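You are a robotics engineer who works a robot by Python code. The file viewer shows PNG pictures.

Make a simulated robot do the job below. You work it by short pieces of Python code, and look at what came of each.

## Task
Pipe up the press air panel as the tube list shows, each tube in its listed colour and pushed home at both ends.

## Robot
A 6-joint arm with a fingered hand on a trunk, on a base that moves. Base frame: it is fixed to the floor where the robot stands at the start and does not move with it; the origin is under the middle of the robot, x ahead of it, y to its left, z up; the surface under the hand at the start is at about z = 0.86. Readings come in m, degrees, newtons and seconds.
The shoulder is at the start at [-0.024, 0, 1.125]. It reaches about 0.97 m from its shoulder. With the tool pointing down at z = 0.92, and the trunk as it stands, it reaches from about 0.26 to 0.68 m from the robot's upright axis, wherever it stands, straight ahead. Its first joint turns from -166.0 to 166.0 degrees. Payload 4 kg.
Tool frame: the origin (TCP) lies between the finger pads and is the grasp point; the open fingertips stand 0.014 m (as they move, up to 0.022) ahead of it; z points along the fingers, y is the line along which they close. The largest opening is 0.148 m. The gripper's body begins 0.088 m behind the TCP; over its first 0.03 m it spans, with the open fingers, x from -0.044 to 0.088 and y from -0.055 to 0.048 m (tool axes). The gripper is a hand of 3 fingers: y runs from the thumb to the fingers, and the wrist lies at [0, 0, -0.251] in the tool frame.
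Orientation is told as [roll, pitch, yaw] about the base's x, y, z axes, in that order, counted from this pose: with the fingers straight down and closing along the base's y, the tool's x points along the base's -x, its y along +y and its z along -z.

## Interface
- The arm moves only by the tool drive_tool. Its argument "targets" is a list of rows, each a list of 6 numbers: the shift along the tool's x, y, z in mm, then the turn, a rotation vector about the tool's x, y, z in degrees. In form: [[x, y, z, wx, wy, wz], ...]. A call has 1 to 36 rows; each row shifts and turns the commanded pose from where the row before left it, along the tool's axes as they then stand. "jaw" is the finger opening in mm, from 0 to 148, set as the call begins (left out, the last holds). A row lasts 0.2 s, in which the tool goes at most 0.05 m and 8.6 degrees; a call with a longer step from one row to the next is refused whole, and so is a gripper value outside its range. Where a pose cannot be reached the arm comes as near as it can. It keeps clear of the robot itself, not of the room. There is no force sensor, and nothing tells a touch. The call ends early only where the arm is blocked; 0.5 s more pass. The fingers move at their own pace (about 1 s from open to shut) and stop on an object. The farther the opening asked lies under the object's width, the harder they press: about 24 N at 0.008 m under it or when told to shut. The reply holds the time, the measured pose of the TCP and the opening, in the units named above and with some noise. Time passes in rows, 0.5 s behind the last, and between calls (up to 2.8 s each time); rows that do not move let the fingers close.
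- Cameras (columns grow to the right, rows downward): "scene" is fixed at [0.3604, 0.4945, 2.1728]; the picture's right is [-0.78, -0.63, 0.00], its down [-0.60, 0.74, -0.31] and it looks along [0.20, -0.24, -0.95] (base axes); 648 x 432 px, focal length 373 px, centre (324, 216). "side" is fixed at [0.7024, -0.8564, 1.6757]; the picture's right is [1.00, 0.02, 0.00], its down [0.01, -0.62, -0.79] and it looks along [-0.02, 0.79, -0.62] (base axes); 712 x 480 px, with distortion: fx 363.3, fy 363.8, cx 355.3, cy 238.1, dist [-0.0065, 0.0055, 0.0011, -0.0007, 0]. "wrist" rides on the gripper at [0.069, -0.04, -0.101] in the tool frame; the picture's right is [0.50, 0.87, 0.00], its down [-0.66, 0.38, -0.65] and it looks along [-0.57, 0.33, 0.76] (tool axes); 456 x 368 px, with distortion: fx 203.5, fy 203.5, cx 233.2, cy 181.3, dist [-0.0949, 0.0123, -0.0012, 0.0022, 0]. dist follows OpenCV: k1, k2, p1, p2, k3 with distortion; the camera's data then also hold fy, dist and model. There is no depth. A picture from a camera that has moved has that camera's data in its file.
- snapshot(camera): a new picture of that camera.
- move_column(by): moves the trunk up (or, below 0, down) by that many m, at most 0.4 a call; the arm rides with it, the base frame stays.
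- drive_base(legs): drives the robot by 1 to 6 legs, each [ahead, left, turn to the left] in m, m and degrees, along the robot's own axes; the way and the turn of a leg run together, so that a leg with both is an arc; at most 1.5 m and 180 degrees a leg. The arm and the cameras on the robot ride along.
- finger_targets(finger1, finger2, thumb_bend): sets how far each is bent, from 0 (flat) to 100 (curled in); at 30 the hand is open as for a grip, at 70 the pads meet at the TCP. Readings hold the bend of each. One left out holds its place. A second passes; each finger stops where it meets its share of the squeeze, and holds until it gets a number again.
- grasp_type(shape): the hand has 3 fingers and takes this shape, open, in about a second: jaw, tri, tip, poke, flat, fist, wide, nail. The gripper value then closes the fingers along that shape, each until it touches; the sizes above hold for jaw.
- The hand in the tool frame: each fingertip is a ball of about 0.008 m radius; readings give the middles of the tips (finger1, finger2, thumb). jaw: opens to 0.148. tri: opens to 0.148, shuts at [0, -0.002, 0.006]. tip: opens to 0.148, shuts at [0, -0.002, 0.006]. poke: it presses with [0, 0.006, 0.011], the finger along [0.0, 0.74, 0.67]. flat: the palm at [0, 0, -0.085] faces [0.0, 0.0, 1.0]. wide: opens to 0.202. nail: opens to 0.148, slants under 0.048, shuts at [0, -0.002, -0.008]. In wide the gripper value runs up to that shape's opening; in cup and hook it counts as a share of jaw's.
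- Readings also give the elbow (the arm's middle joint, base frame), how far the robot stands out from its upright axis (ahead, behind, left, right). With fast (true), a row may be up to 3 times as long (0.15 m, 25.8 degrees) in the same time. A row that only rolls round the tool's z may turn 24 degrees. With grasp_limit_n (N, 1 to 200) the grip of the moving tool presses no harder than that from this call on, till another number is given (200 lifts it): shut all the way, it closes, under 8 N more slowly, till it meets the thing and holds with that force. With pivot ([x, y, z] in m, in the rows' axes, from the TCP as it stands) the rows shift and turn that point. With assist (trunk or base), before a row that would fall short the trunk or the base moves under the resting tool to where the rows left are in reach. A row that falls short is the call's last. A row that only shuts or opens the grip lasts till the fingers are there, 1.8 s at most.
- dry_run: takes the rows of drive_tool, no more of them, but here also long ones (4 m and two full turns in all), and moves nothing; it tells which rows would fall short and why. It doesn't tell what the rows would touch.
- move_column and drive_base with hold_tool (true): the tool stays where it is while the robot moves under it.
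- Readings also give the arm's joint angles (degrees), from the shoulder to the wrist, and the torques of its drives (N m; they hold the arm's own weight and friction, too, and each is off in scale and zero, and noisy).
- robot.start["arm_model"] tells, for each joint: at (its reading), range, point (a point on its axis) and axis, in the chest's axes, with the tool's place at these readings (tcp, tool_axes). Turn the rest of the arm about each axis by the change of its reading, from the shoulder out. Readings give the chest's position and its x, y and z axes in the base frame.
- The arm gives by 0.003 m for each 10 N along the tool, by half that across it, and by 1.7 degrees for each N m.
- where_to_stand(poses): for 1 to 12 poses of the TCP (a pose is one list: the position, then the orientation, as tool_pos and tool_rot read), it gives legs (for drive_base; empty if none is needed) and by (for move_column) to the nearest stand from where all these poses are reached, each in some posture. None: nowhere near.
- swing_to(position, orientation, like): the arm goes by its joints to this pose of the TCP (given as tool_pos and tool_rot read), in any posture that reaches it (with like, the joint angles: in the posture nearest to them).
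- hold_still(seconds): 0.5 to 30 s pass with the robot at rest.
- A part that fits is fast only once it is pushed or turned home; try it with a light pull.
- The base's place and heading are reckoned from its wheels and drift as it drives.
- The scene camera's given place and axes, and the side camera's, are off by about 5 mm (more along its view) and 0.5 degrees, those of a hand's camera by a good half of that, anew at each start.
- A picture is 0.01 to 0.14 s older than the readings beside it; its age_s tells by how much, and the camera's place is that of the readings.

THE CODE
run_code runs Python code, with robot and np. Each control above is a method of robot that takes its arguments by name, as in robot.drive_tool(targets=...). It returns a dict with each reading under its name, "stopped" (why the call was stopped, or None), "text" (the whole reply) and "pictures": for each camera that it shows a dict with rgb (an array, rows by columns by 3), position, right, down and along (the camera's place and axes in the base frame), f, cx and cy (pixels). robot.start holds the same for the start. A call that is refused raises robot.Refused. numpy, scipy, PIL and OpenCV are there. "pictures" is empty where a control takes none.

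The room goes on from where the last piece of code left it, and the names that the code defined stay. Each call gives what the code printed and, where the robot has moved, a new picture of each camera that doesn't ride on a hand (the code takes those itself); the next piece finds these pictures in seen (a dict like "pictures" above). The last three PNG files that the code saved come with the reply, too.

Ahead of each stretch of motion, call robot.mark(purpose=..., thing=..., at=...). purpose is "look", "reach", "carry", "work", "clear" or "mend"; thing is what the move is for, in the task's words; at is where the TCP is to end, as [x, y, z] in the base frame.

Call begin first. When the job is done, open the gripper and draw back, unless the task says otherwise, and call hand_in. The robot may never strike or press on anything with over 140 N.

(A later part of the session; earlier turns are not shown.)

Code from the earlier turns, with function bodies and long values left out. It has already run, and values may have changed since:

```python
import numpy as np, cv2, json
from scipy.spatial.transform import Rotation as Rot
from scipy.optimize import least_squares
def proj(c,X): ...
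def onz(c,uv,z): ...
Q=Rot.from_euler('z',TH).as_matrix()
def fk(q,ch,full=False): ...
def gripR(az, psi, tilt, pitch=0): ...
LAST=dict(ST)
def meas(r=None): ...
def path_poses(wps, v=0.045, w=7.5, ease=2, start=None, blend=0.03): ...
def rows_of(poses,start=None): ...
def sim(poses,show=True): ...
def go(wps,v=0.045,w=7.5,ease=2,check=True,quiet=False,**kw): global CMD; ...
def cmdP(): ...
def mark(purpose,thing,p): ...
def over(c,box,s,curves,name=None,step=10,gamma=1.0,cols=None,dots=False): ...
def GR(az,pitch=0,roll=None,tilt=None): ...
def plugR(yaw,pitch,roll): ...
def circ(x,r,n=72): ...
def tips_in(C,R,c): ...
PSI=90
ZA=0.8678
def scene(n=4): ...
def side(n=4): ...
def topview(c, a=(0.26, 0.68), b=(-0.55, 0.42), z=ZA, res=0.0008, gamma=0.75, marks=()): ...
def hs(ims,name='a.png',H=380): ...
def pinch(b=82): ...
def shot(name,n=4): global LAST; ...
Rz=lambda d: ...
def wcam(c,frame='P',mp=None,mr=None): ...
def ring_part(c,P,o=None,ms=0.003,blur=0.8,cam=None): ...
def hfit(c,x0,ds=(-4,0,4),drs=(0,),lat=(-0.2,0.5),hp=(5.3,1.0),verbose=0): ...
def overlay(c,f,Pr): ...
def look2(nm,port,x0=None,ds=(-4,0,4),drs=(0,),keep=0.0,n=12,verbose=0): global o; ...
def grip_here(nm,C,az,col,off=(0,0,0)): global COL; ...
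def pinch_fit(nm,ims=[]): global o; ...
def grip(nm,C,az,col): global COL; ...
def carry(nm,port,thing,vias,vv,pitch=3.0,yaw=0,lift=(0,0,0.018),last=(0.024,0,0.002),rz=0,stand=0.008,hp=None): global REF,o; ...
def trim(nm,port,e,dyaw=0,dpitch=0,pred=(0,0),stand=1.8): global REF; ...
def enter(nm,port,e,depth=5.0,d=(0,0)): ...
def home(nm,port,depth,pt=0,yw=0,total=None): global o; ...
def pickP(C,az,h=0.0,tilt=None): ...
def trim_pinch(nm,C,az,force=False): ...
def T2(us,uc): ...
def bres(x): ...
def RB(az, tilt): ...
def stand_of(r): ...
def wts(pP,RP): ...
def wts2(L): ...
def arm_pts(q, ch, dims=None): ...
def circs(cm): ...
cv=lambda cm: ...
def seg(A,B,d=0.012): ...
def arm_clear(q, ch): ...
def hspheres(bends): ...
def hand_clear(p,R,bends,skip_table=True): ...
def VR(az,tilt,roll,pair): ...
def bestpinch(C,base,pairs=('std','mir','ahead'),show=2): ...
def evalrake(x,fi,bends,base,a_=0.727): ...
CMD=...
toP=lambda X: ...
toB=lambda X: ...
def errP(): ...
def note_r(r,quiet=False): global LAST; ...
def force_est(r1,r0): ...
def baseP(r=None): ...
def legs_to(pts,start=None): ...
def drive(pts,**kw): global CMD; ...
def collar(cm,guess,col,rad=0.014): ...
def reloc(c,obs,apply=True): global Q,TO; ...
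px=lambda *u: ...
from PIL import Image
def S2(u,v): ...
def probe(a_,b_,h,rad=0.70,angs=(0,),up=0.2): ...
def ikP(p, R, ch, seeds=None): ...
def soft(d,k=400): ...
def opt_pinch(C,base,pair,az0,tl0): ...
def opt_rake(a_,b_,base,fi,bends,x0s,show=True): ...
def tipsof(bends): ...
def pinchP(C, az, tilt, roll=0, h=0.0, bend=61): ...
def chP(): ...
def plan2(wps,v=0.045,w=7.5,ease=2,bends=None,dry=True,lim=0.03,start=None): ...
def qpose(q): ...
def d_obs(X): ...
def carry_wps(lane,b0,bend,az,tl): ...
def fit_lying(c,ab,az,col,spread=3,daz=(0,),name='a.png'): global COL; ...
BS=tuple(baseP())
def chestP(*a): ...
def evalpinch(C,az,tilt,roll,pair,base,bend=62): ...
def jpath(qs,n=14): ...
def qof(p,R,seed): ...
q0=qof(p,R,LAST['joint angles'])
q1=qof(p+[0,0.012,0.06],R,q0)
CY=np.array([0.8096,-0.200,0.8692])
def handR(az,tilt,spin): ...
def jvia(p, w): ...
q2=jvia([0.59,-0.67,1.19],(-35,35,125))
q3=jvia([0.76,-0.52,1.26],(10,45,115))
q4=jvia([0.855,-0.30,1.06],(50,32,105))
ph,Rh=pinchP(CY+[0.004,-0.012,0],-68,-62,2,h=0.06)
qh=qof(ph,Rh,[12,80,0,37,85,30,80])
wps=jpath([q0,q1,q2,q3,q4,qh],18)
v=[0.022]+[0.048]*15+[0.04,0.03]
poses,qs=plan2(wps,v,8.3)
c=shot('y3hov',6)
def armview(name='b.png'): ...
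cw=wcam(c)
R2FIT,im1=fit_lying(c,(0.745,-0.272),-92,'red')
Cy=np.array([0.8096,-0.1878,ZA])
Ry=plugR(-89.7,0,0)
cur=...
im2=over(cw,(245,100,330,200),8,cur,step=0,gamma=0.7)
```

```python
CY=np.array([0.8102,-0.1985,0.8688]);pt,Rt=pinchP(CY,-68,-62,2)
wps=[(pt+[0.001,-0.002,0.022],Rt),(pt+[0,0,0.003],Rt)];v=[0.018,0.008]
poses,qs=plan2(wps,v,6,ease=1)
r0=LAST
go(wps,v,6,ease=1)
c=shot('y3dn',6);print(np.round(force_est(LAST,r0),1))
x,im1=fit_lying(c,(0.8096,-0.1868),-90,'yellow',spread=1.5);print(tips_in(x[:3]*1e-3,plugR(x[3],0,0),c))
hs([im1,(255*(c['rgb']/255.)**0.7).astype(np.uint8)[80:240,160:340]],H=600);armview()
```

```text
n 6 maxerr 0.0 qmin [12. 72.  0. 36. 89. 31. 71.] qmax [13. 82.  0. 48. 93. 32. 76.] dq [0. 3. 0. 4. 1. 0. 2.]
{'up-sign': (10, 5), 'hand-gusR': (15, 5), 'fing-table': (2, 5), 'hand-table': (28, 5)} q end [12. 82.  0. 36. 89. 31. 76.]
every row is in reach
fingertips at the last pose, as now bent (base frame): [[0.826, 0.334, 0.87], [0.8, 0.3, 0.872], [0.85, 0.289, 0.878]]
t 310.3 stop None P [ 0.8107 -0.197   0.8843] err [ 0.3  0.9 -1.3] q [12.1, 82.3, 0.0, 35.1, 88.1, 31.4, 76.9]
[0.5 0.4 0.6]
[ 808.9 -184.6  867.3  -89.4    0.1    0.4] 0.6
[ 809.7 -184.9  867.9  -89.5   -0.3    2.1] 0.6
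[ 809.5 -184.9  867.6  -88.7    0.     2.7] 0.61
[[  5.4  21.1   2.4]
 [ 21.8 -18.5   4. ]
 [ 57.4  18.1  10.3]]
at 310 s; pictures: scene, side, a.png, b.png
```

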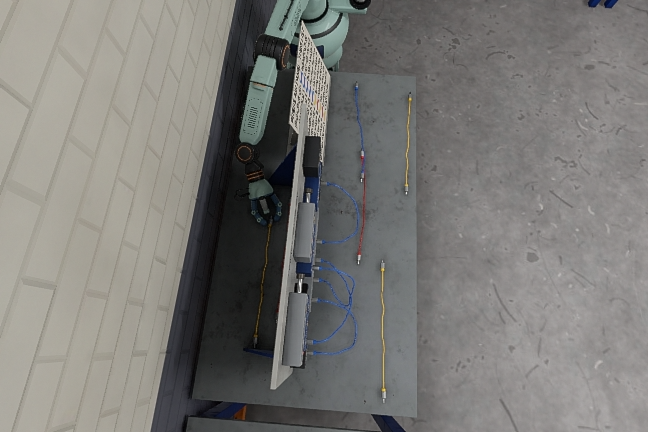

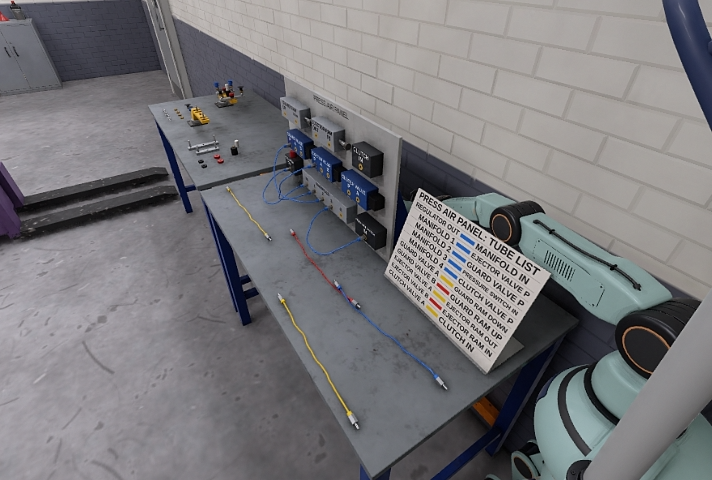

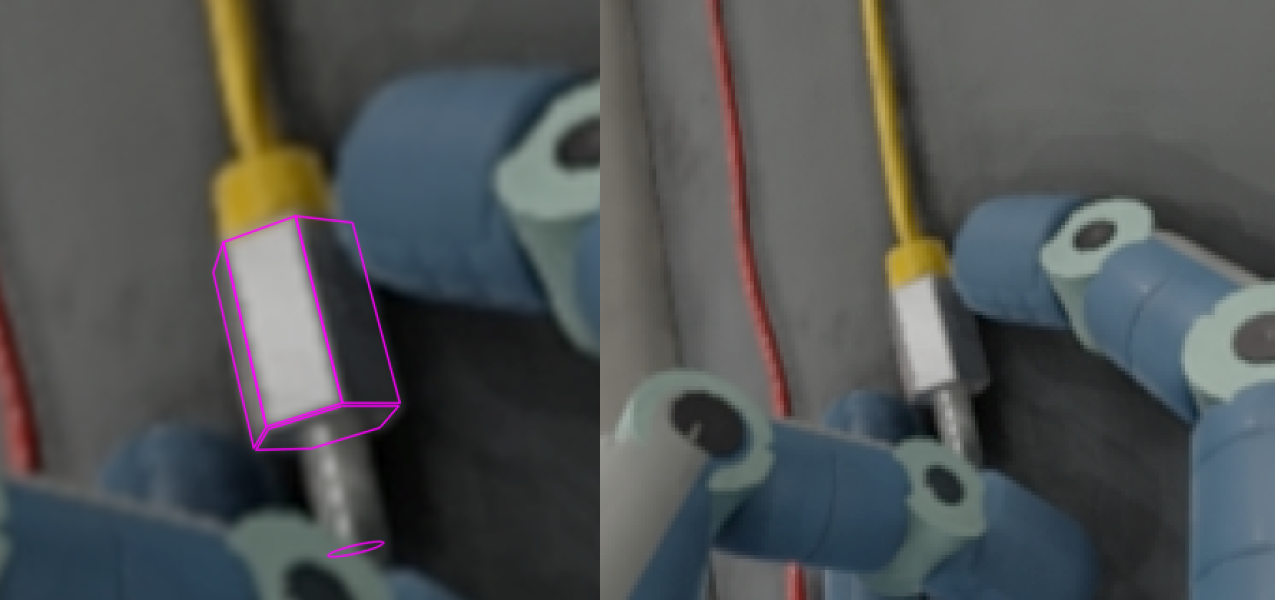

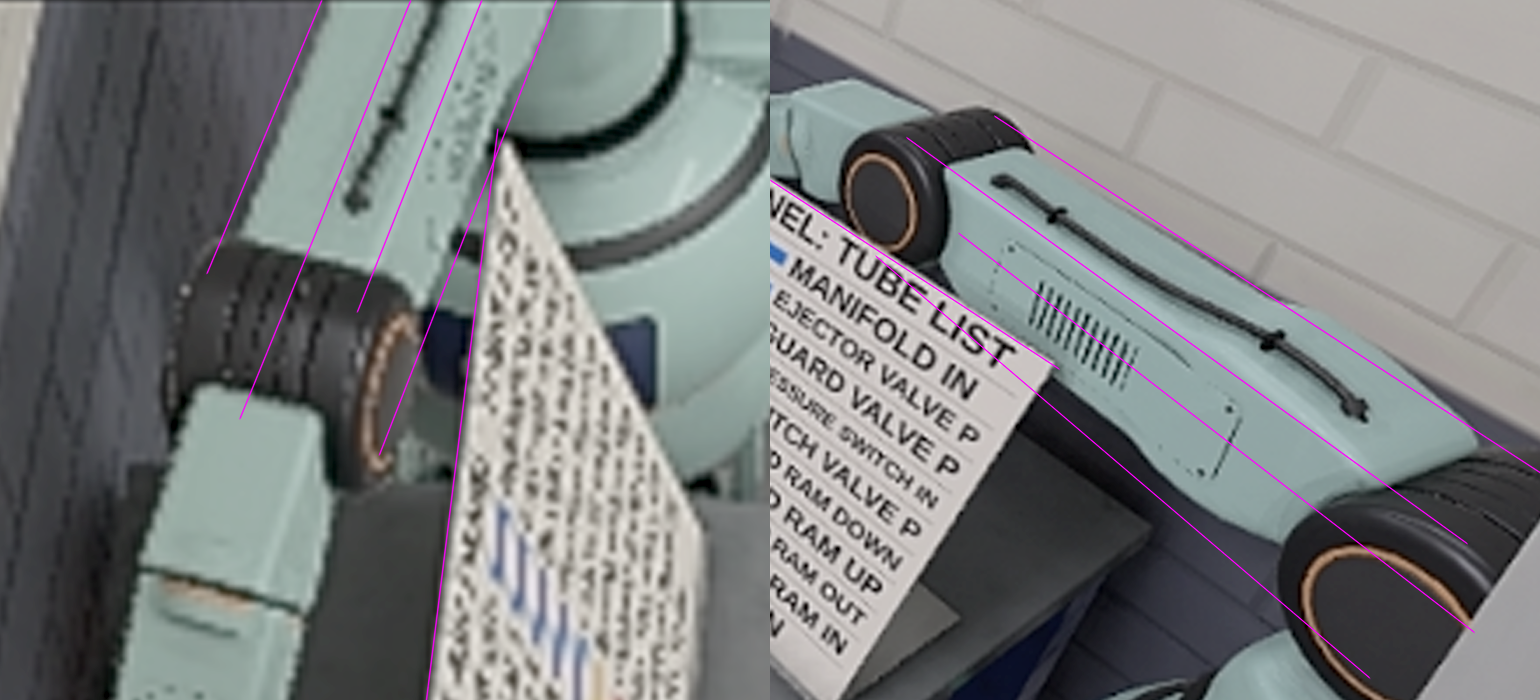

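```python
p,R=cmdP();r0=LAST
go([(p+[-0.0007,0.002,-0.0035],R)],v=0.005,ease=1);print(np.round(force_est(LAST,r0),1),tips_in(np.array([0.8094,-0.1848,ZA]),plugR(-89.3,0,0),{'r':LAST}))
t=pinch(80)
c=shot('y3p',6);print(tips_in(np.array([0.8094,-0.1848,ZA]),plugR(-89.3,0,0),c))
hs([(255*(c['rgb']/255.)**0.7).astype(np.uint8)[80:240,160:340]],H=800)
```

```text
t 310.9 stop None P [ 0.8114 -0.1969  0.8814] err [ 1.6 -1.1 -0.7] q [12.1, 83.0, 0.0, 34.0, 87.5, 31.3, 77.6]
[-0.7  0.4 -2.5] [[  4.6  21.2   0.4]
 [ 20.6 -17.6   0.9]
 [ 56.4  18.9   7.2]]
pinch [[9.5, 5.7, 6.2], [10.0, -4.4, -10.6]] [68.0, 82.0, 100.0] dz -0.4
[[ 6.2  8.   5. ]
 [15.2 12.7 21.8]
 [57.4 18.   6.8]]
at 312 s; pictures: scene, side, a.png
```

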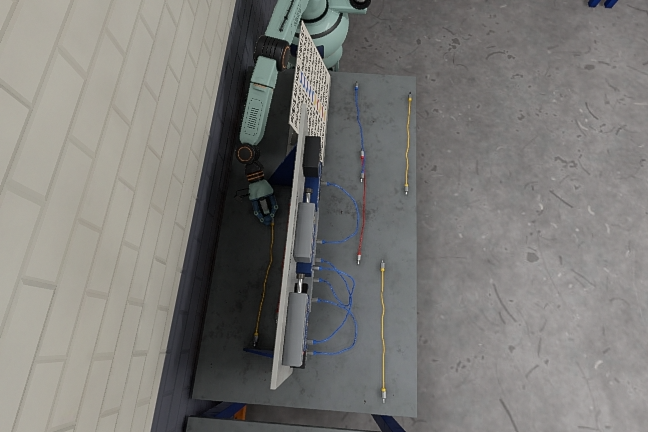

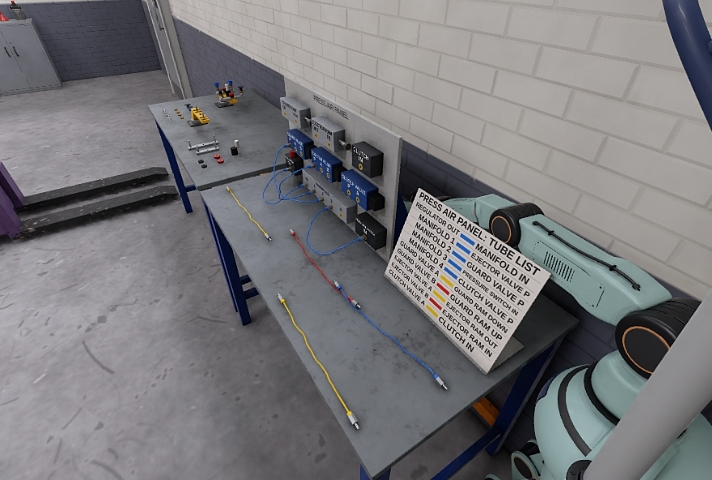

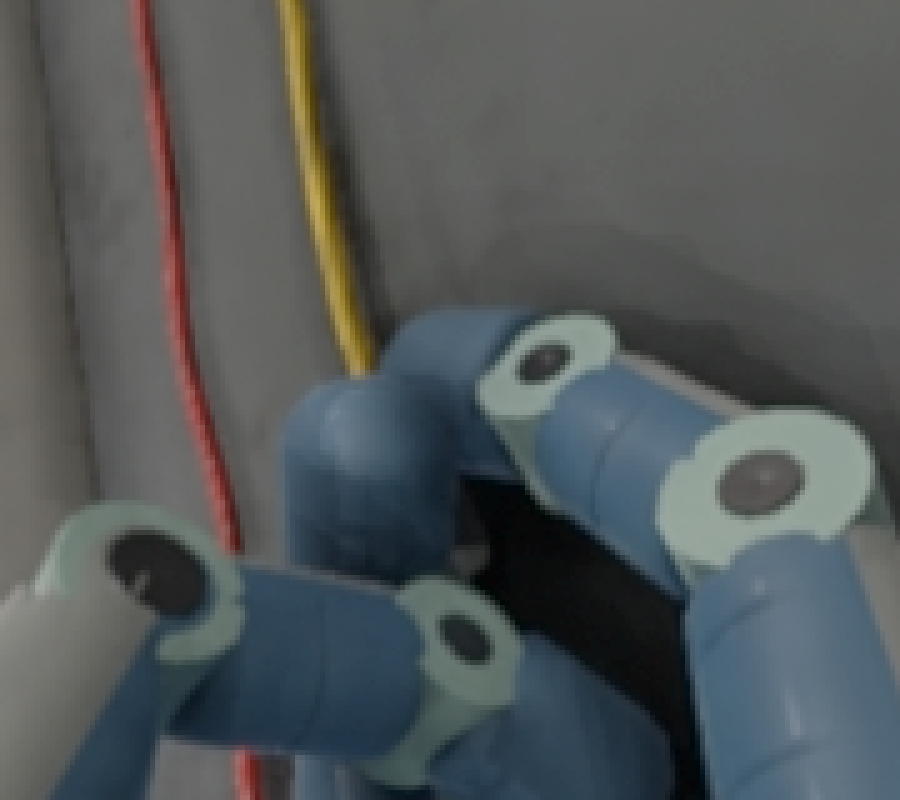

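```python
p,R=cmdP();mark('mend','yellow tube (behind the panel)',p)
r=note_r(robot.finger_targets(finger1=60,finger2=60));print(r['fingertips'])
c=shot('y3o',6)
hs([(255*(c['rgb']/255.)**0.7).astype(np.uint8)[80:240,160:340]],H=800,name='b.png')
x,im1=fit_lying(c,(0.801,-0.185),-85,'yellow',spread=3,daz=(-12,0,12));print(tips_in(x[:3]*1e-3,plugR(x[3],0,0),c))
```

```text
t 313.6 stop None P [ 0.8099 -0.1968  0.8858] err [ 0.1 -1.   3.7] q [12.1, 82.8, 0.0, 33.8, 87.4, 31.5, 78.0]
[[0.0212, 0.0128, 0.006], [-0.0105, 0.0032, 0.0014], [0.0004, 0.0277, -0.0391]]
[ 794.  -191.4  867.7  -79.6    0.5   10. ] 0.45
[ 794.1 -191.4  867.8  -80.9   -0.1  -50.6] 0.46
[ 794.1 -191.4  867.9  -79.9    0.5    9.8] 0.46
[[ 4.3 35.3  4.1]
 [10.2  4.6 15.9]
 [54.3 24.7 12.6]]
at 314 s; pictures: scene, side, b.png, a.png
```

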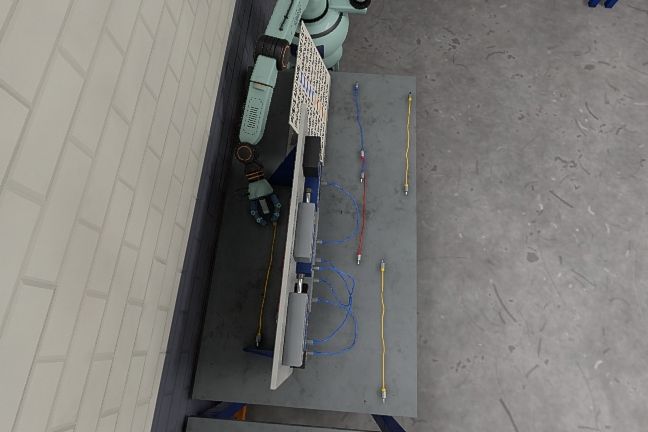

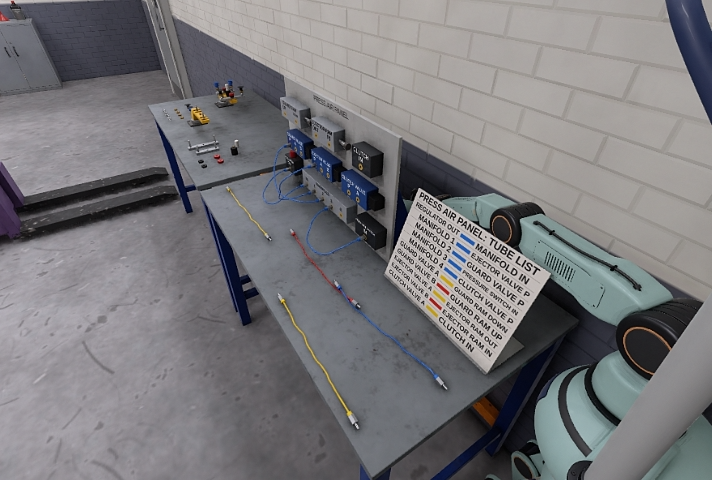

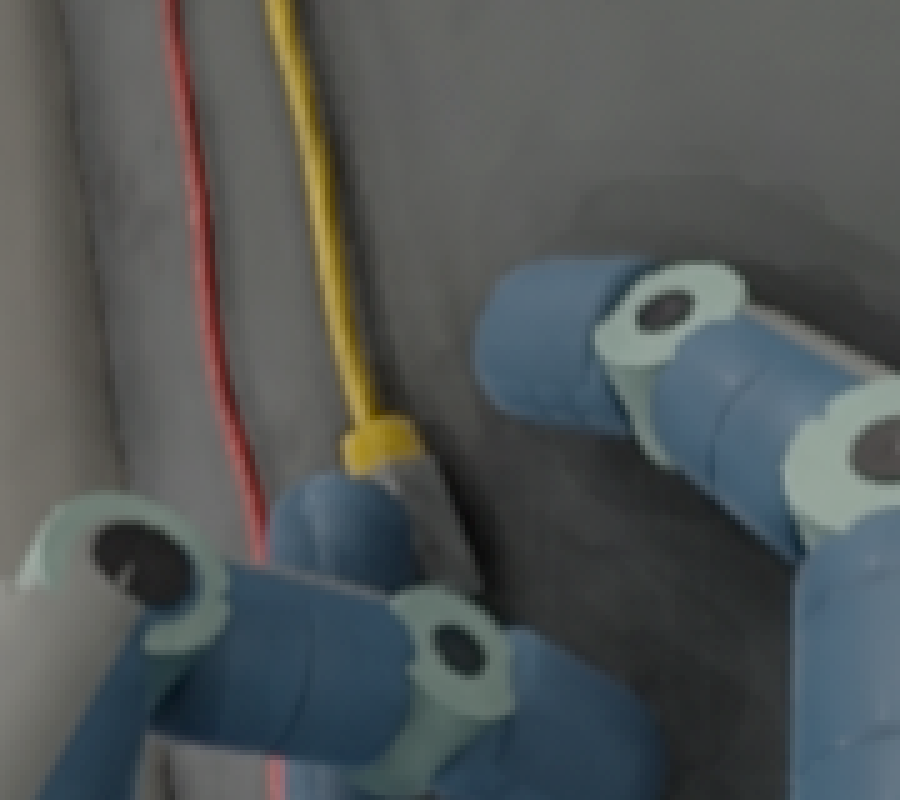

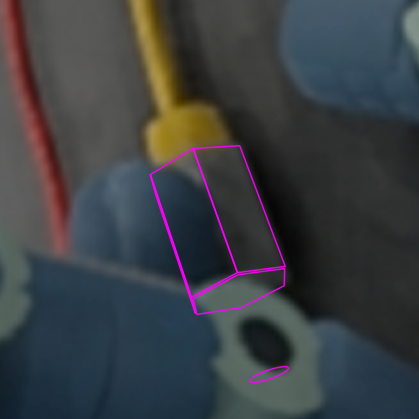

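```python
p,R=cmdP();go([(p+[0.0,0,0.022],R)],v=0.012,ease=1)
r=note_r(robot.finger_targets(finger1=63,finger2=63));print(r['fingertips'])
c=shot('y3o2',6)
hs([(255*(c['rgb']/255.)**0.7).astype(np.uint8)[80:240,160:340]],H=800,name='b.png')
x,im1=fit_lying(c,(0.794,-0.1914),-80,'yellow',spread=3,daz=(-8,0,8));print(tips_in(x[:3]*1e-3,plugR(x[3],0,0),c))
Ch=x[:3]*1e-3+plugR(x[3],0,0)@[0.0105,0,0];Ch[2]=0.8688
for x0 in((-68,-62),):opt_pinch(Ch,BS,'std',*x0)
for az in(-74,-70,-66,-62):
    for tl in(-58,-62,-66):
        for ro in(0,3):
            m,d,q=evalpinch(Ch,az,tl,ro,'std',BS)
            if m>0.002:print(az,tl,ro,round(m*1e3),{k:round(v*1e3) for k,v in d.items() if v<0.025},np.round(q))
```

```text
t 315.2 stop None P [ 0.8109 -0.1965  0.9051] err [ 1.2 -0.7  1. ] q [12.1, 79.9, 0.0, 36.6, 87.0, 31.4, 78.2]
t 316.3 stop None P [ 0.8108 -0.1965  0.9047] err [ 1.  -0.7  0.6] q [12.1, 80.0, 0.0, 36.7, 87.0, 31.4, 78.2]
[[0.019, 0.0112, 0.0064], [-0.0184, 0.0099, 0.006], [-0.0003, 0.0281, -0.0379]]
[ 789.8 -187.3  867.6  -80.8    0.3  -18.8] 0.38
[ 790.8 -189.7  867.6  -85.1   -0.1   40.7] 0.38
[ 790.7 -191.3  867.8  -83.2   -0.3   40.3] 0.39
[[ 7.7 36.2 22. ]
 [15.8 -0.3 24.7]
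 [57.8 28.1 28.6]]
std 11 [-63. -66.   3.] {'up-sign': 11, 'hand-gusR': 12, 'hand-table': 17, 'reach': 12, 'knuckle': 19} [12. 86.  0. 29. 89. 37. 76.]
-66 -58 0 4 {'up-sign': 4, 'hand-gusR': 10, 'reach': 16, 'knuckle': 23} [10. 82.  0. 33. 77. 30. 86.]
-66 -58 3 5 {'up-sign': 5, 'hand-gusR': 15, 'reach': 11, 'knuckle': 22} [11. 84.  0. 29. 73. 33. 92.]
-66 -62 0 5 {'up-sign': 5, 'hand-gusR': 6, 'hand-table': 24, 'reach': 20, 'knuckle': 22} [11. 82.  0. 36. 90. 31. 73.]
-66 -62 3 7 {'up-sign': 7, 'hand-gusR': 10, 'hand-table': 24, 'reach': 16, 'knuckle': 20} [11. 83.  0. 33. 86. 33. 79.]
-66 -66 3 5 {'up-sign': 8, 'hand-gusR': 5, 'hand-table': 16, 'reach': 20, 'knuckle': 19} [12. 83.  0. 36. 97. 34. 68.]
-62 -58 0 7 {'up-sign': 7, 'hand-gusR': 18, 'reach': 7, 'knuckle': 23} [11. 87.  0. 23. 69. 36. 93.]
-62 -62 0 9 {'up-sign': 9, 'hand-gusR': 14, 'hand-table': 24, 'reach': 11, 'knuckle': 22} [12. 86.  0. 28. 81. 36. 80.]
-62 -62 3 6 {'up-sign': 10, 'hand-gusR': 16, 'hand-table': 24, 'reach': 6, 'knuckle': 20} [12. 89.  0. 22. 76. 38. 88.]
-62 -66 0 10 {'up-sign': 10, 'hand-gusR': 10, 'hand-table': 16, 'reach': 13, 'knuckle': 21} [12. 86.  0. 31. 91. 37. 70.]
-62 -66 3 9 {'up-sign': 12, 'hand-gusR': 13, 'hand-table': 16, 'reach': 9, 'knuckle': 19} [13. 88.  0. 26. 87. 38. 77.]
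at 316 s; pictures: scene, side, b.png, a.png
```

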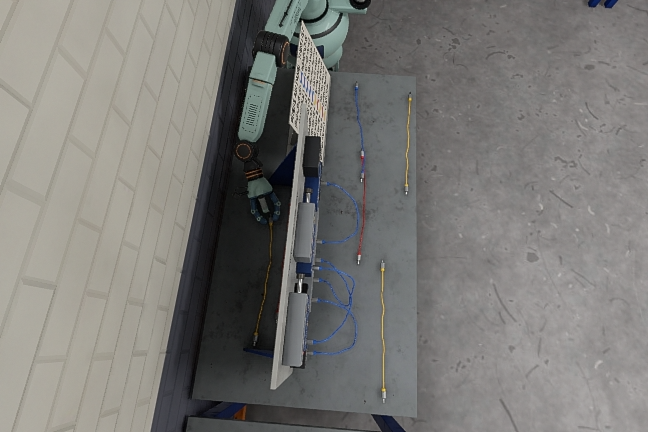

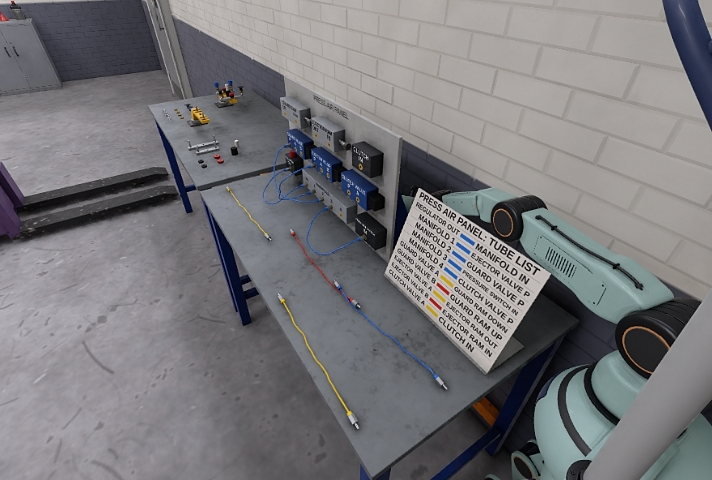

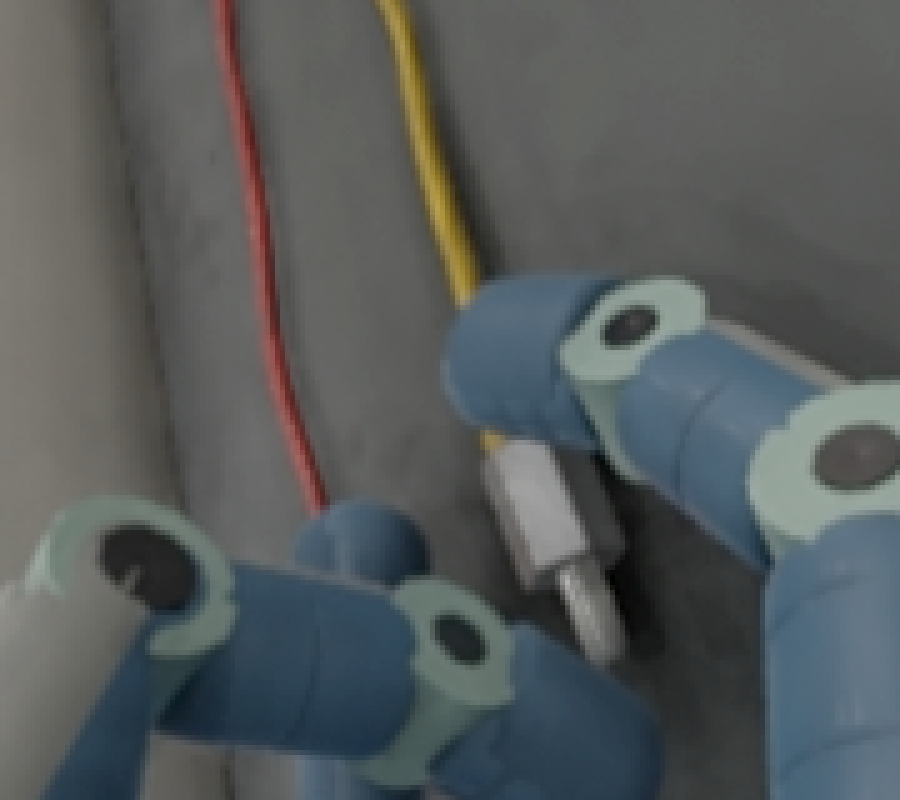

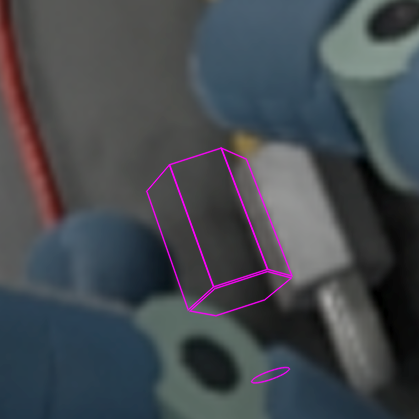

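```python
cw=wcam(c);st=onz(cw,(160+603/5-.4,80+660/5-.4),ZA);fr=onz(cw,(160+570/5-.4,80+570/5-.4),ZA);print(st,fr)
x,im1=fit_lying(c,(fr[0]-0.002,fr[1]+0.02),-85,'yellow',spread=1.5,daz=(-5,0,5));print(tips_in(x[:3]*1e-3,plugR(x[3],0,0),c))
Ch=x[:3]*1e-3+plugR(x[3],0,0)@[0.0105,0,0];Ch[2]=0.8688
for az in(-76,-73,-70,-66):
    for tl in(-58,-62):
        for ro in(0,3):
            m,d,q=evalpinch(Ch,az,tl,ro,'std',BS)
            if m>0.002:print(az,tl,ro,round(m*1e3),{k:round(v*1e3) for k,v in d.items() if v<0.025},np.round(q))
```

```text
[ 0.8115 -0.2251  0.8678] [ 0.8098 -0.2112  0.8678]
[ 807.7 -191.4  867.8  -81.2    0.4   61.5] 0.39
[ 807.6 -191.4  867.7  -80.9    0.5   61.6] 0.39
[ 807.9 -191.3  867.9  -81.6    0.2   62. ] 0.39
[[  0.6  19.2  21.9]
 [  9.  -17.2  24.6]
 [ 50.8  11.5  28.5]]
-73 -58 0 2 {'up-sign': 2, 'hand-gusR': 7, 'knuckle': 23} [10. 78.  0. 43. 89. 23. 76.]
-73 -58 3 4 {'up-sign': 4, 'hand-gusR': 11, 'knuckle': 22} [11. 79.  0. 40. 86. 25. 82.]
-73 -62 0 2 {'up-sign': 4, 'hand-gusR': 2, 'hand-table': 24, 'knuckle': 22} [ 10.  78.   0.  45. 105.  25.  61.]
-73 -62 3 6 {'up-sign': 6, 'hand-gusR': 6, 'hand-table': 24, 'knuckle': 20} [ 11.  79.   0.  44. 101.  27.  67.]
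-70 -58 0 5 {'up-sign': 5, 'hand-gusR': 12, 'reach': 24, 'knuckle': 23} [11. 79.  0. 39. 84. 27. 80.]
-70 -58 3 7 {'up-sign': 7, 'hand-gusR': 14, 'reach': 20, 'knuckle': 22} [11. 81.  0. 36. 81. 29. 86.]
-70 -62 0 7 {'up-sign': 7, 'hand-gusR': 7, 'hand-table': 24, 'knuckle': 22} [11. 79.  0. 42. 98. 28. 66.]
-70 -62 3 8 {'up-sign': 8, 'hand-gusR': 9, 'hand-table': 24, 'knuckle': 20} [12. 80.  0. 40. 94. 30. 72.]
-66 -58 0 9 {'up-sign': 9, 'hand-gusR': 16, 'reach': 16, 'knuckle': 23} [12. 82.  0. 33. 77. 31. 85.]
-66 -58 3 11 {'up-sign': 11, 'hand-gusR': 19, 'reach': 12, 'knuckle': 22} [12. 84.  0. 29. 73. 34. 91.]
-66 -62 0 10 {'up-sign': 10, 'hand-gusR': 11, 'hand-table': 24, 'reach': 20, 'knuckle': 22} [12. 82.  0. 37. 89. 32. 73.]
-66 -62 3 12 {'up-sign': 12, 'hand-gusR': 14, 'hand-table': 24, 'reach': 16, 'knuckle': 20} [13. 83.  0. 33. 86. 34. 79.]
at 316 s; pictures: a.png
```

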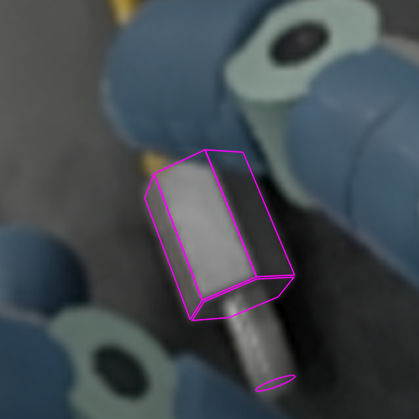

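```python
XY=x.copy();Cp=XY[:3]*1e-3;Rp=plugR(XY[3],0,0)
CY=Cp+Rp@[0.011,0,0];CY[2]=0.8692;pt,Rt=pinchP(CY,-67,-60,0,bend=63);e=errP()*[1,1,0]*0.7
wps=[(pt-e+[0,0,0.012],Rt),(pt-e,Rt)];v=[0.008,0.005]
poses,qs=plan2(wps,v,6,ease=1,dry=False);r0=LAST
go(wps,v,6,ease=1)
c=shot('y3dn2',6);print(np.round(force_est(LAST,r0),1))
x,im1=fit_lying(c,Cp,XY[3],'yellow',spread=1);print(tips_in(x[:3]*1e-3,plugR(x[3],0,0),c))
hs([im1,(255*(c['rgb']/255.)**0.7).astype(np.uint8)[80:240,160:340]],H=600)
```

```text
n 5 maxerr 0.0 qmin [12. 79.  0. 37. 86. 30. 77.] qmax [12. 81.  0. 39. 87. 31. 77.] dq [0. 1. 0. 1. 1. 0. 1.]
{'up-sign': (9, 4), 'hand-gusR': (12, 4), 'fing-table': (0, 4), 'hand-table': (27, 4)} q end [12. 81.  0. 37. 86. 30. 77.]
t 317.7 stop None P [ 0.8096 -0.2013  0.8812] err [ 0.2  0.5 -0.1] q [11.9, 81.3, 0.0, 36.5, 85.4, 30.5, 76.7]
[ 0.   0.4 -0.3]
[ 807.6 -190.4  867.7  -81.5    0.7   58.7] 0.51
[ 807.4 -190.2  867.5  -82.1   -0.4   58.9] 0.51
[ 807.9 -190.3  867.6  -79.8    0.2   63.4] 0.53
[[  6.8  19.    0.4]
 [ 15.9 -17.3   1.6]
 [ 57.   12.1   7.7]]
at 318 s; pictures: scene, side, a.png
```

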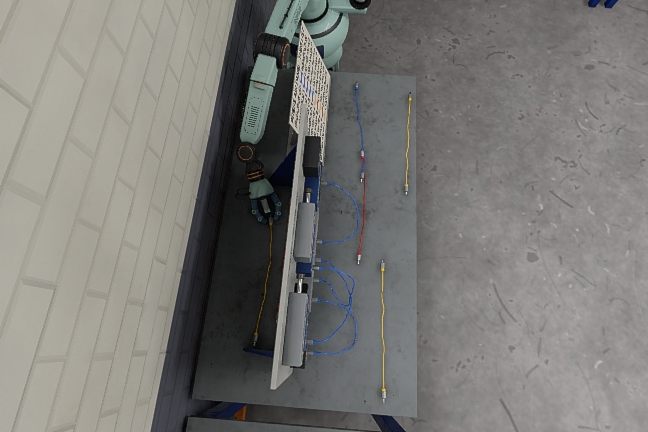

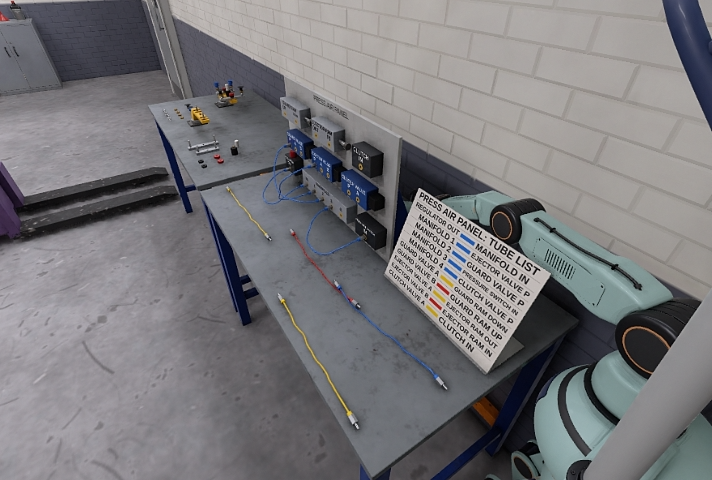

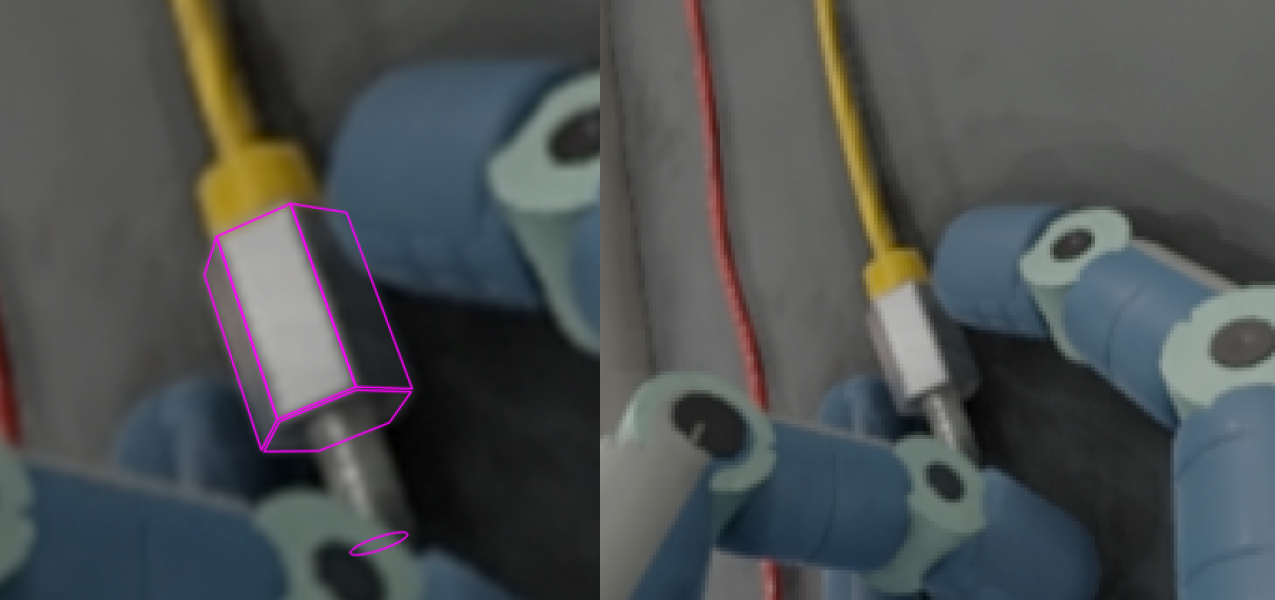

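```python
t=pinch(65.5);p,R=cmdP();r0=LAST
go([(p+[0,0,-0.002],R)],v=0.005,ease=1);print(np.round(force_est(LAST,r0),1),tips_in(Cp,Rp,{'r':LAST}))
t=pinch(69)
c=shot('y3p2',6);print(tips_in(Cp,Rp,c))
hs([(255*(c['rgb']/255.)**0.7).astype(np.uint8)[110:220,180:310]],H=800)
```

```text
pinch [[14.5, 8.3, 6.3], [-14.3, 8.0, 5.5]] [65.0, 65.0, 99.0] dz -0.3
t 319.6 stop None P [ 0.8102 -0.2015  0.8799] err [0.8 0.3 0.6] q [11.9, 81.5, 0.0, 36.2, 85.3, 30.5, 76.7]
[-0.2 -0.  -1. ] [[  6.3  14.5   3.3]
 [ 12.9 -15.2   2.3]
 [ 55.9  12.1   6.6]]
pinch [[10.2, 5.0, 9.0], [-16.8, 5.9, 9.2]] [67.0, 64.0, 100.0] dz 0.5
[[  2.9   9.3   3.4]
 [  9.8 -16.8   2.4]
 [ 56.1  12.    6.7]]
at 321 s; pictures: scene, side, a.png
```

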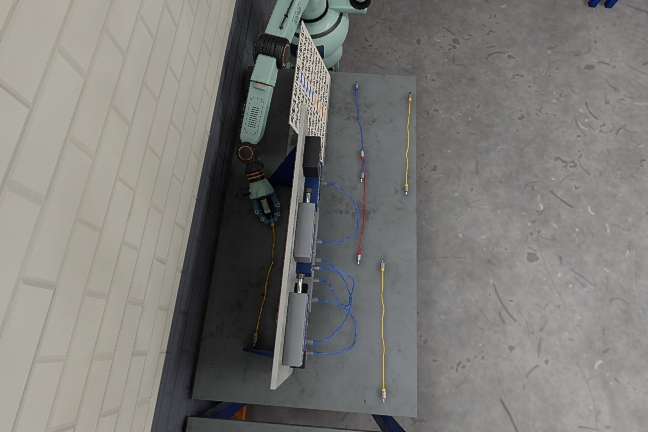

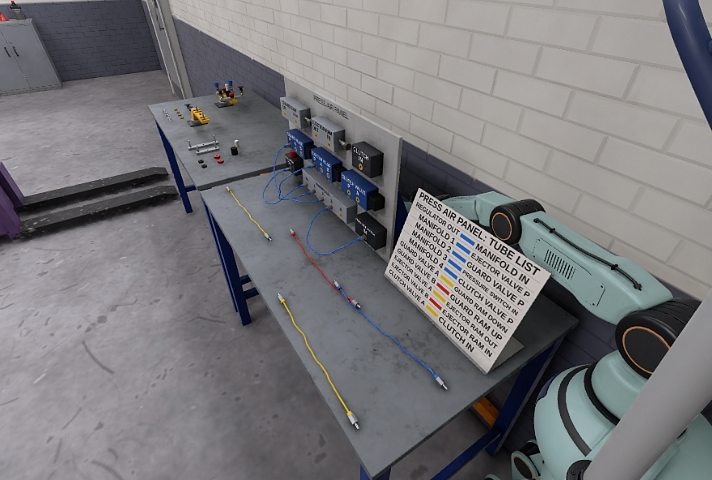

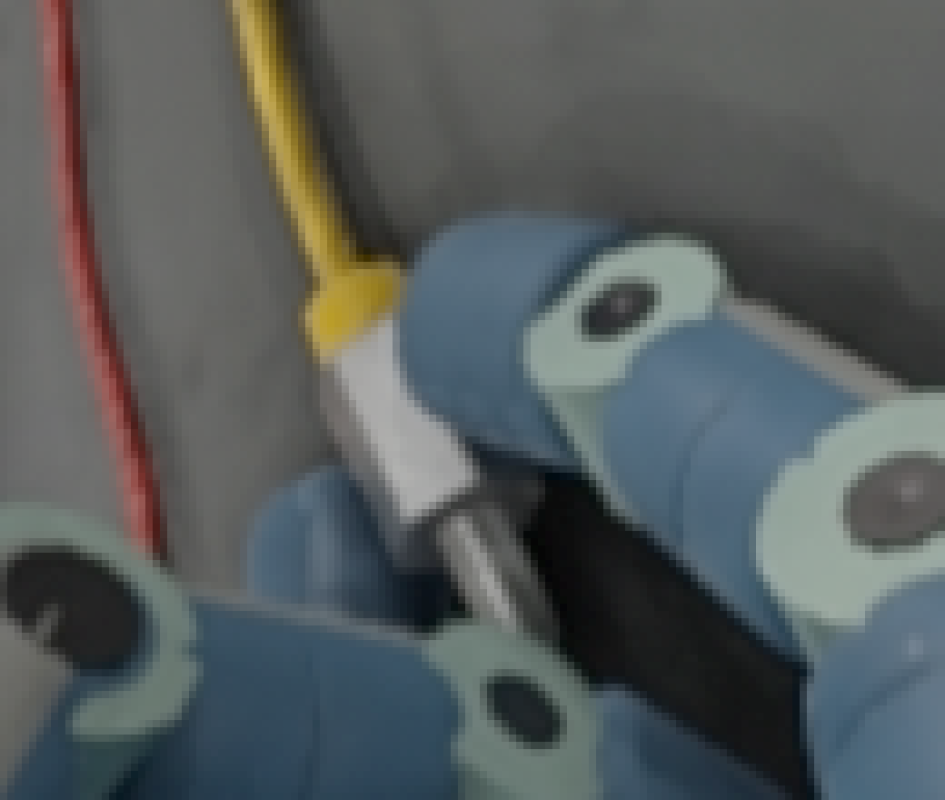

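```python
p,R=cmdP();mark('carry','yellow tube (to the front of the bench)',[0.41,-0.80,0.88])
wl=[(p+[0,0,0.012],R),(p+[0.008,-0.012,0.045],R)]
plan2(wl,[0.01,0.02],ease=1,dry=False);go(wl,[0.01,0.02],ease=1)
c=shot('y3l',6);print(LAST['fingertips'])
hs([(255*(c['rgb']/255.)**0.7).astype(np.uint8)[110:220,180:310],c['rgb']],H=700)
```

```text
n 5 maxerr 0.0 qmin [12. 72.  0. 37. 86. 30. 72.] qmax [13. 81.  0. 48. 89. 31. 77.] dq [0. 3. 0. 4. 1. 0. 2.]
{'up-sign': (9, 0), 'hand-gusR': (12, 0), 'hand-table': (28, 0), 'fing-table': (2, 0)} q end [13. 72.  0. 48. 89. 31. 72.]
t 322.0 stop None P [ 0.8176 -0.2136  0.9237] err [ 0.3  0.2 -0.6] q [12.8, 72.6, 0.0, 48.0, 89.7, 31.1, 71.1]
[[0.0089, 0.0064, 0.009], [-0.0176, 0.0059, 0.0091], [-0.0003, 0.0281, -0.0379]]
at 322 s; pictures: scene, side, a.png
```

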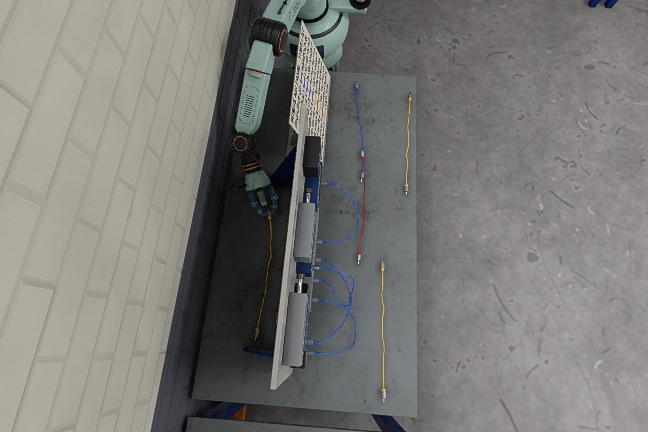

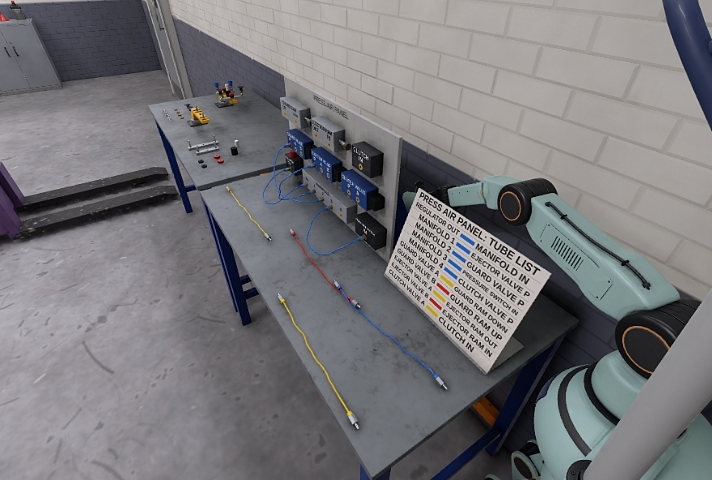

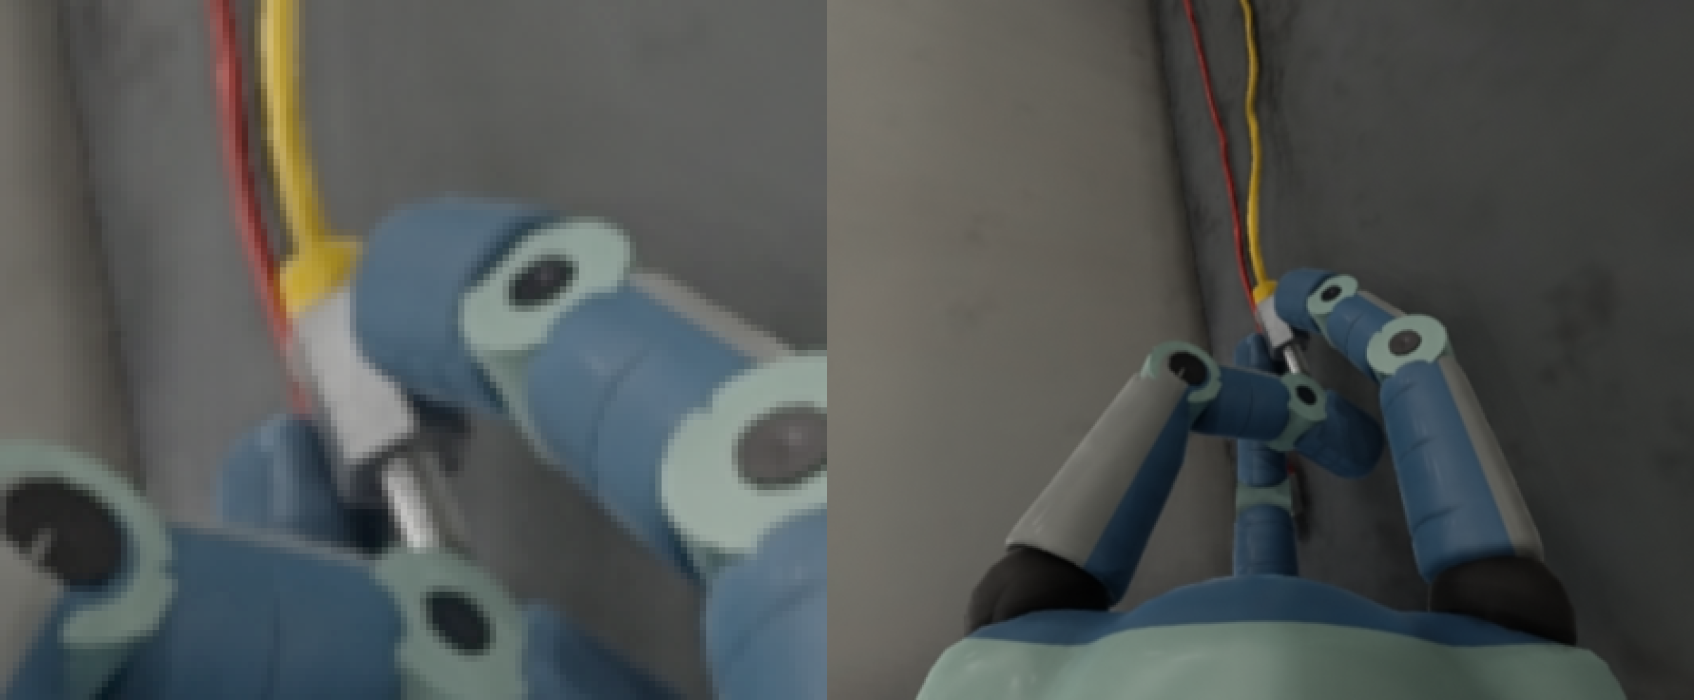

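```python
def smooth(poses,n=6,start=None):
    s0=start or CMD;L=[tuple(s0)]*(n-1)+list(poses)+[poses[-1]]*(n-1);out=[]
    for i in range(len(poses)+n-1):
        w=L[i:i+n];out.append((np.mean([p for p,R in w],0),Rot.from_matrix(np.array([R for p,R in w])).mean().as_matrix()))
    return out
def check(poses,bends=None,dry=True,lim=0.03):
    qs,es=sim(poses);ch=chP();worst={}
    for i,((p,R),q) in enumerate(zip(poses,qs)):
        d=arm_clear(q,ch);hc,fz=hand_clear(toP(p),Q.T@R,bends or [min(b,100) if b>90 else min(b,68) for b in LAST['bend']]);d.update(hc);d['fing-table']=fz.min()
        for k,x in d.items():
            if x<worst.get(k,(lim,))[0]:worst[k]=(x,i)
    print({k:(round(x*1e3),i) for k,(x,i) in worst.items()},'q end',np.round(qs[-1]))
    if dry:
        st=int(np.ceil(len(poses)/35));print(robot.dry_run(targets=rows_of(poses[st-1:-1:st]+[poses[-1]]))['text'].split('\n')[0])
    return qs,es
def run(poses,quiet=False,**kw):
    global CMD
    assert len(poses)<=36
    r=robot.drive_tool(targets=rows_of(poses),**kw);CMD=[poses[-1][0].copy(),poses[-1][1].copy()];note_r(r,quiet and not r['stopped'])
    if r['stopped']:print(r['text']);CMD=list(meas())
    return r
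V=lambda *a:np.array(a,float)
A1=[(V(0.85,-0.26,1.06),GR(-68,tilt=-58)),(V(0.86,-0.29,1.16),GR(-70,tilt=-58)),(V(0.86,-0.30,1.28),GR(-72,tilt=-60)),(V(0.855,-0.35,1.45),GR(-74,tilt=-66)),(V(0.83,-0.52,1.60),GR(-74,tilt=-72))]
P1=smooth(path_poses(A1,[0.048,0.04,0.022,0.048,0.048],8,ease=0.01))
A2=[(V(0.77,-0.57,1.635),GR(-70,tilt=-72)),(V(0.67,-0.57,1.625),GR(-62,tilt=-70)),(V(0.50,-0.46,1.45),GR(-54,tilt=-62)),(V(0.432,-0.345,1.31),GR(-50,tilt=-56)),(V(0.43,-0.345,1.27),GR(-50,tilt=-54)),(V(0.43,-0.37,1.235),GR(-49,tilt=-52))]
P2=smooth(path_poses(A2,[0.045,0.048,0.048,0.045,0.025,0.025],8,ease=0.01,start=P1[-1]),start=P1[-1])
A3=[(V(0.42,-0.53,1.11),GR(-42,tilt=-47)),(V(0.425,-0.69,0.94),GR(-30,tilt=-44)),(V(0.43,-0.735,0.89),GR(-28,tilt=-44))]
P3=path_poses(A3,[0.042,0.04,0.02],8,start=P2[-1])
print(len(P1),len(P2),len(P3));qs,es=check(P1+P2+P3);print(np.round(qs[::6]));print(np.round([toP(p) for p,R in P2[2:14]],3))
```

```text
25 23 17
n 65 maxerr 0.0 qmin [-32. -10.   0.  50.  32.  16.  -4.] qmax [ 27.  71.   0. 140. 153.  56. 142.] dq [ 6.  5.  0.  8. 16.  4. 17.]
{'up-sign': (14, 0), 'hand-gusR': (24, 0), 'wr-wall': (9, 8), 'fing-table': (10, 64)} q end [-32.  39.   0. 140. 153.  45.  -4.]
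every row is in reach
[[ 13.  71.   0.  50.  89.  31.  72.]
 [ 17.  46.   0.  70.  78.  33.  83.]
 [ 18.  32.   0.  69.  61.  37. 106.]
 [ 21.  12.   0.  69.  53.  46. 122.]
 [ 27.  -4.   0.  73.  54.  55. 128.]
 [ 12. -10.   0.  76.  45.  54. 136.]
 [-14.   4.   0.  79.  32.  36. 142.]
 [-19.  29.   0.  66.  33.  32. 138.]
 [-20.  30.   0.  74.  37.  28. 131.]
 [-26.  20.   0. 114.  95.  16.  66.]
 [-30.  32.   0. 136. 146.  36.   4.]]
[[ 0.797 -0.54   1.613]
 [ 0.772 -0.548  1.617]
 [ 0.741 -0.554  1.617]
 [ 0.706 -0.556  1.612]
 [ 0.67  -0.552  1.599]
 [ 0.636 -0.54   1.579]
 [ 0.603 -0.525  1.554]
 [ 0.574 -0.507  1.526]
 [ 0.547 -0.487  1.495]
 [ 0.523 -0.466  1.465]
 [ 0.5   -0.444  1.434]
 [ 0.481 -0.421  1.404]]
at 322 s; pictures: scene, side
```

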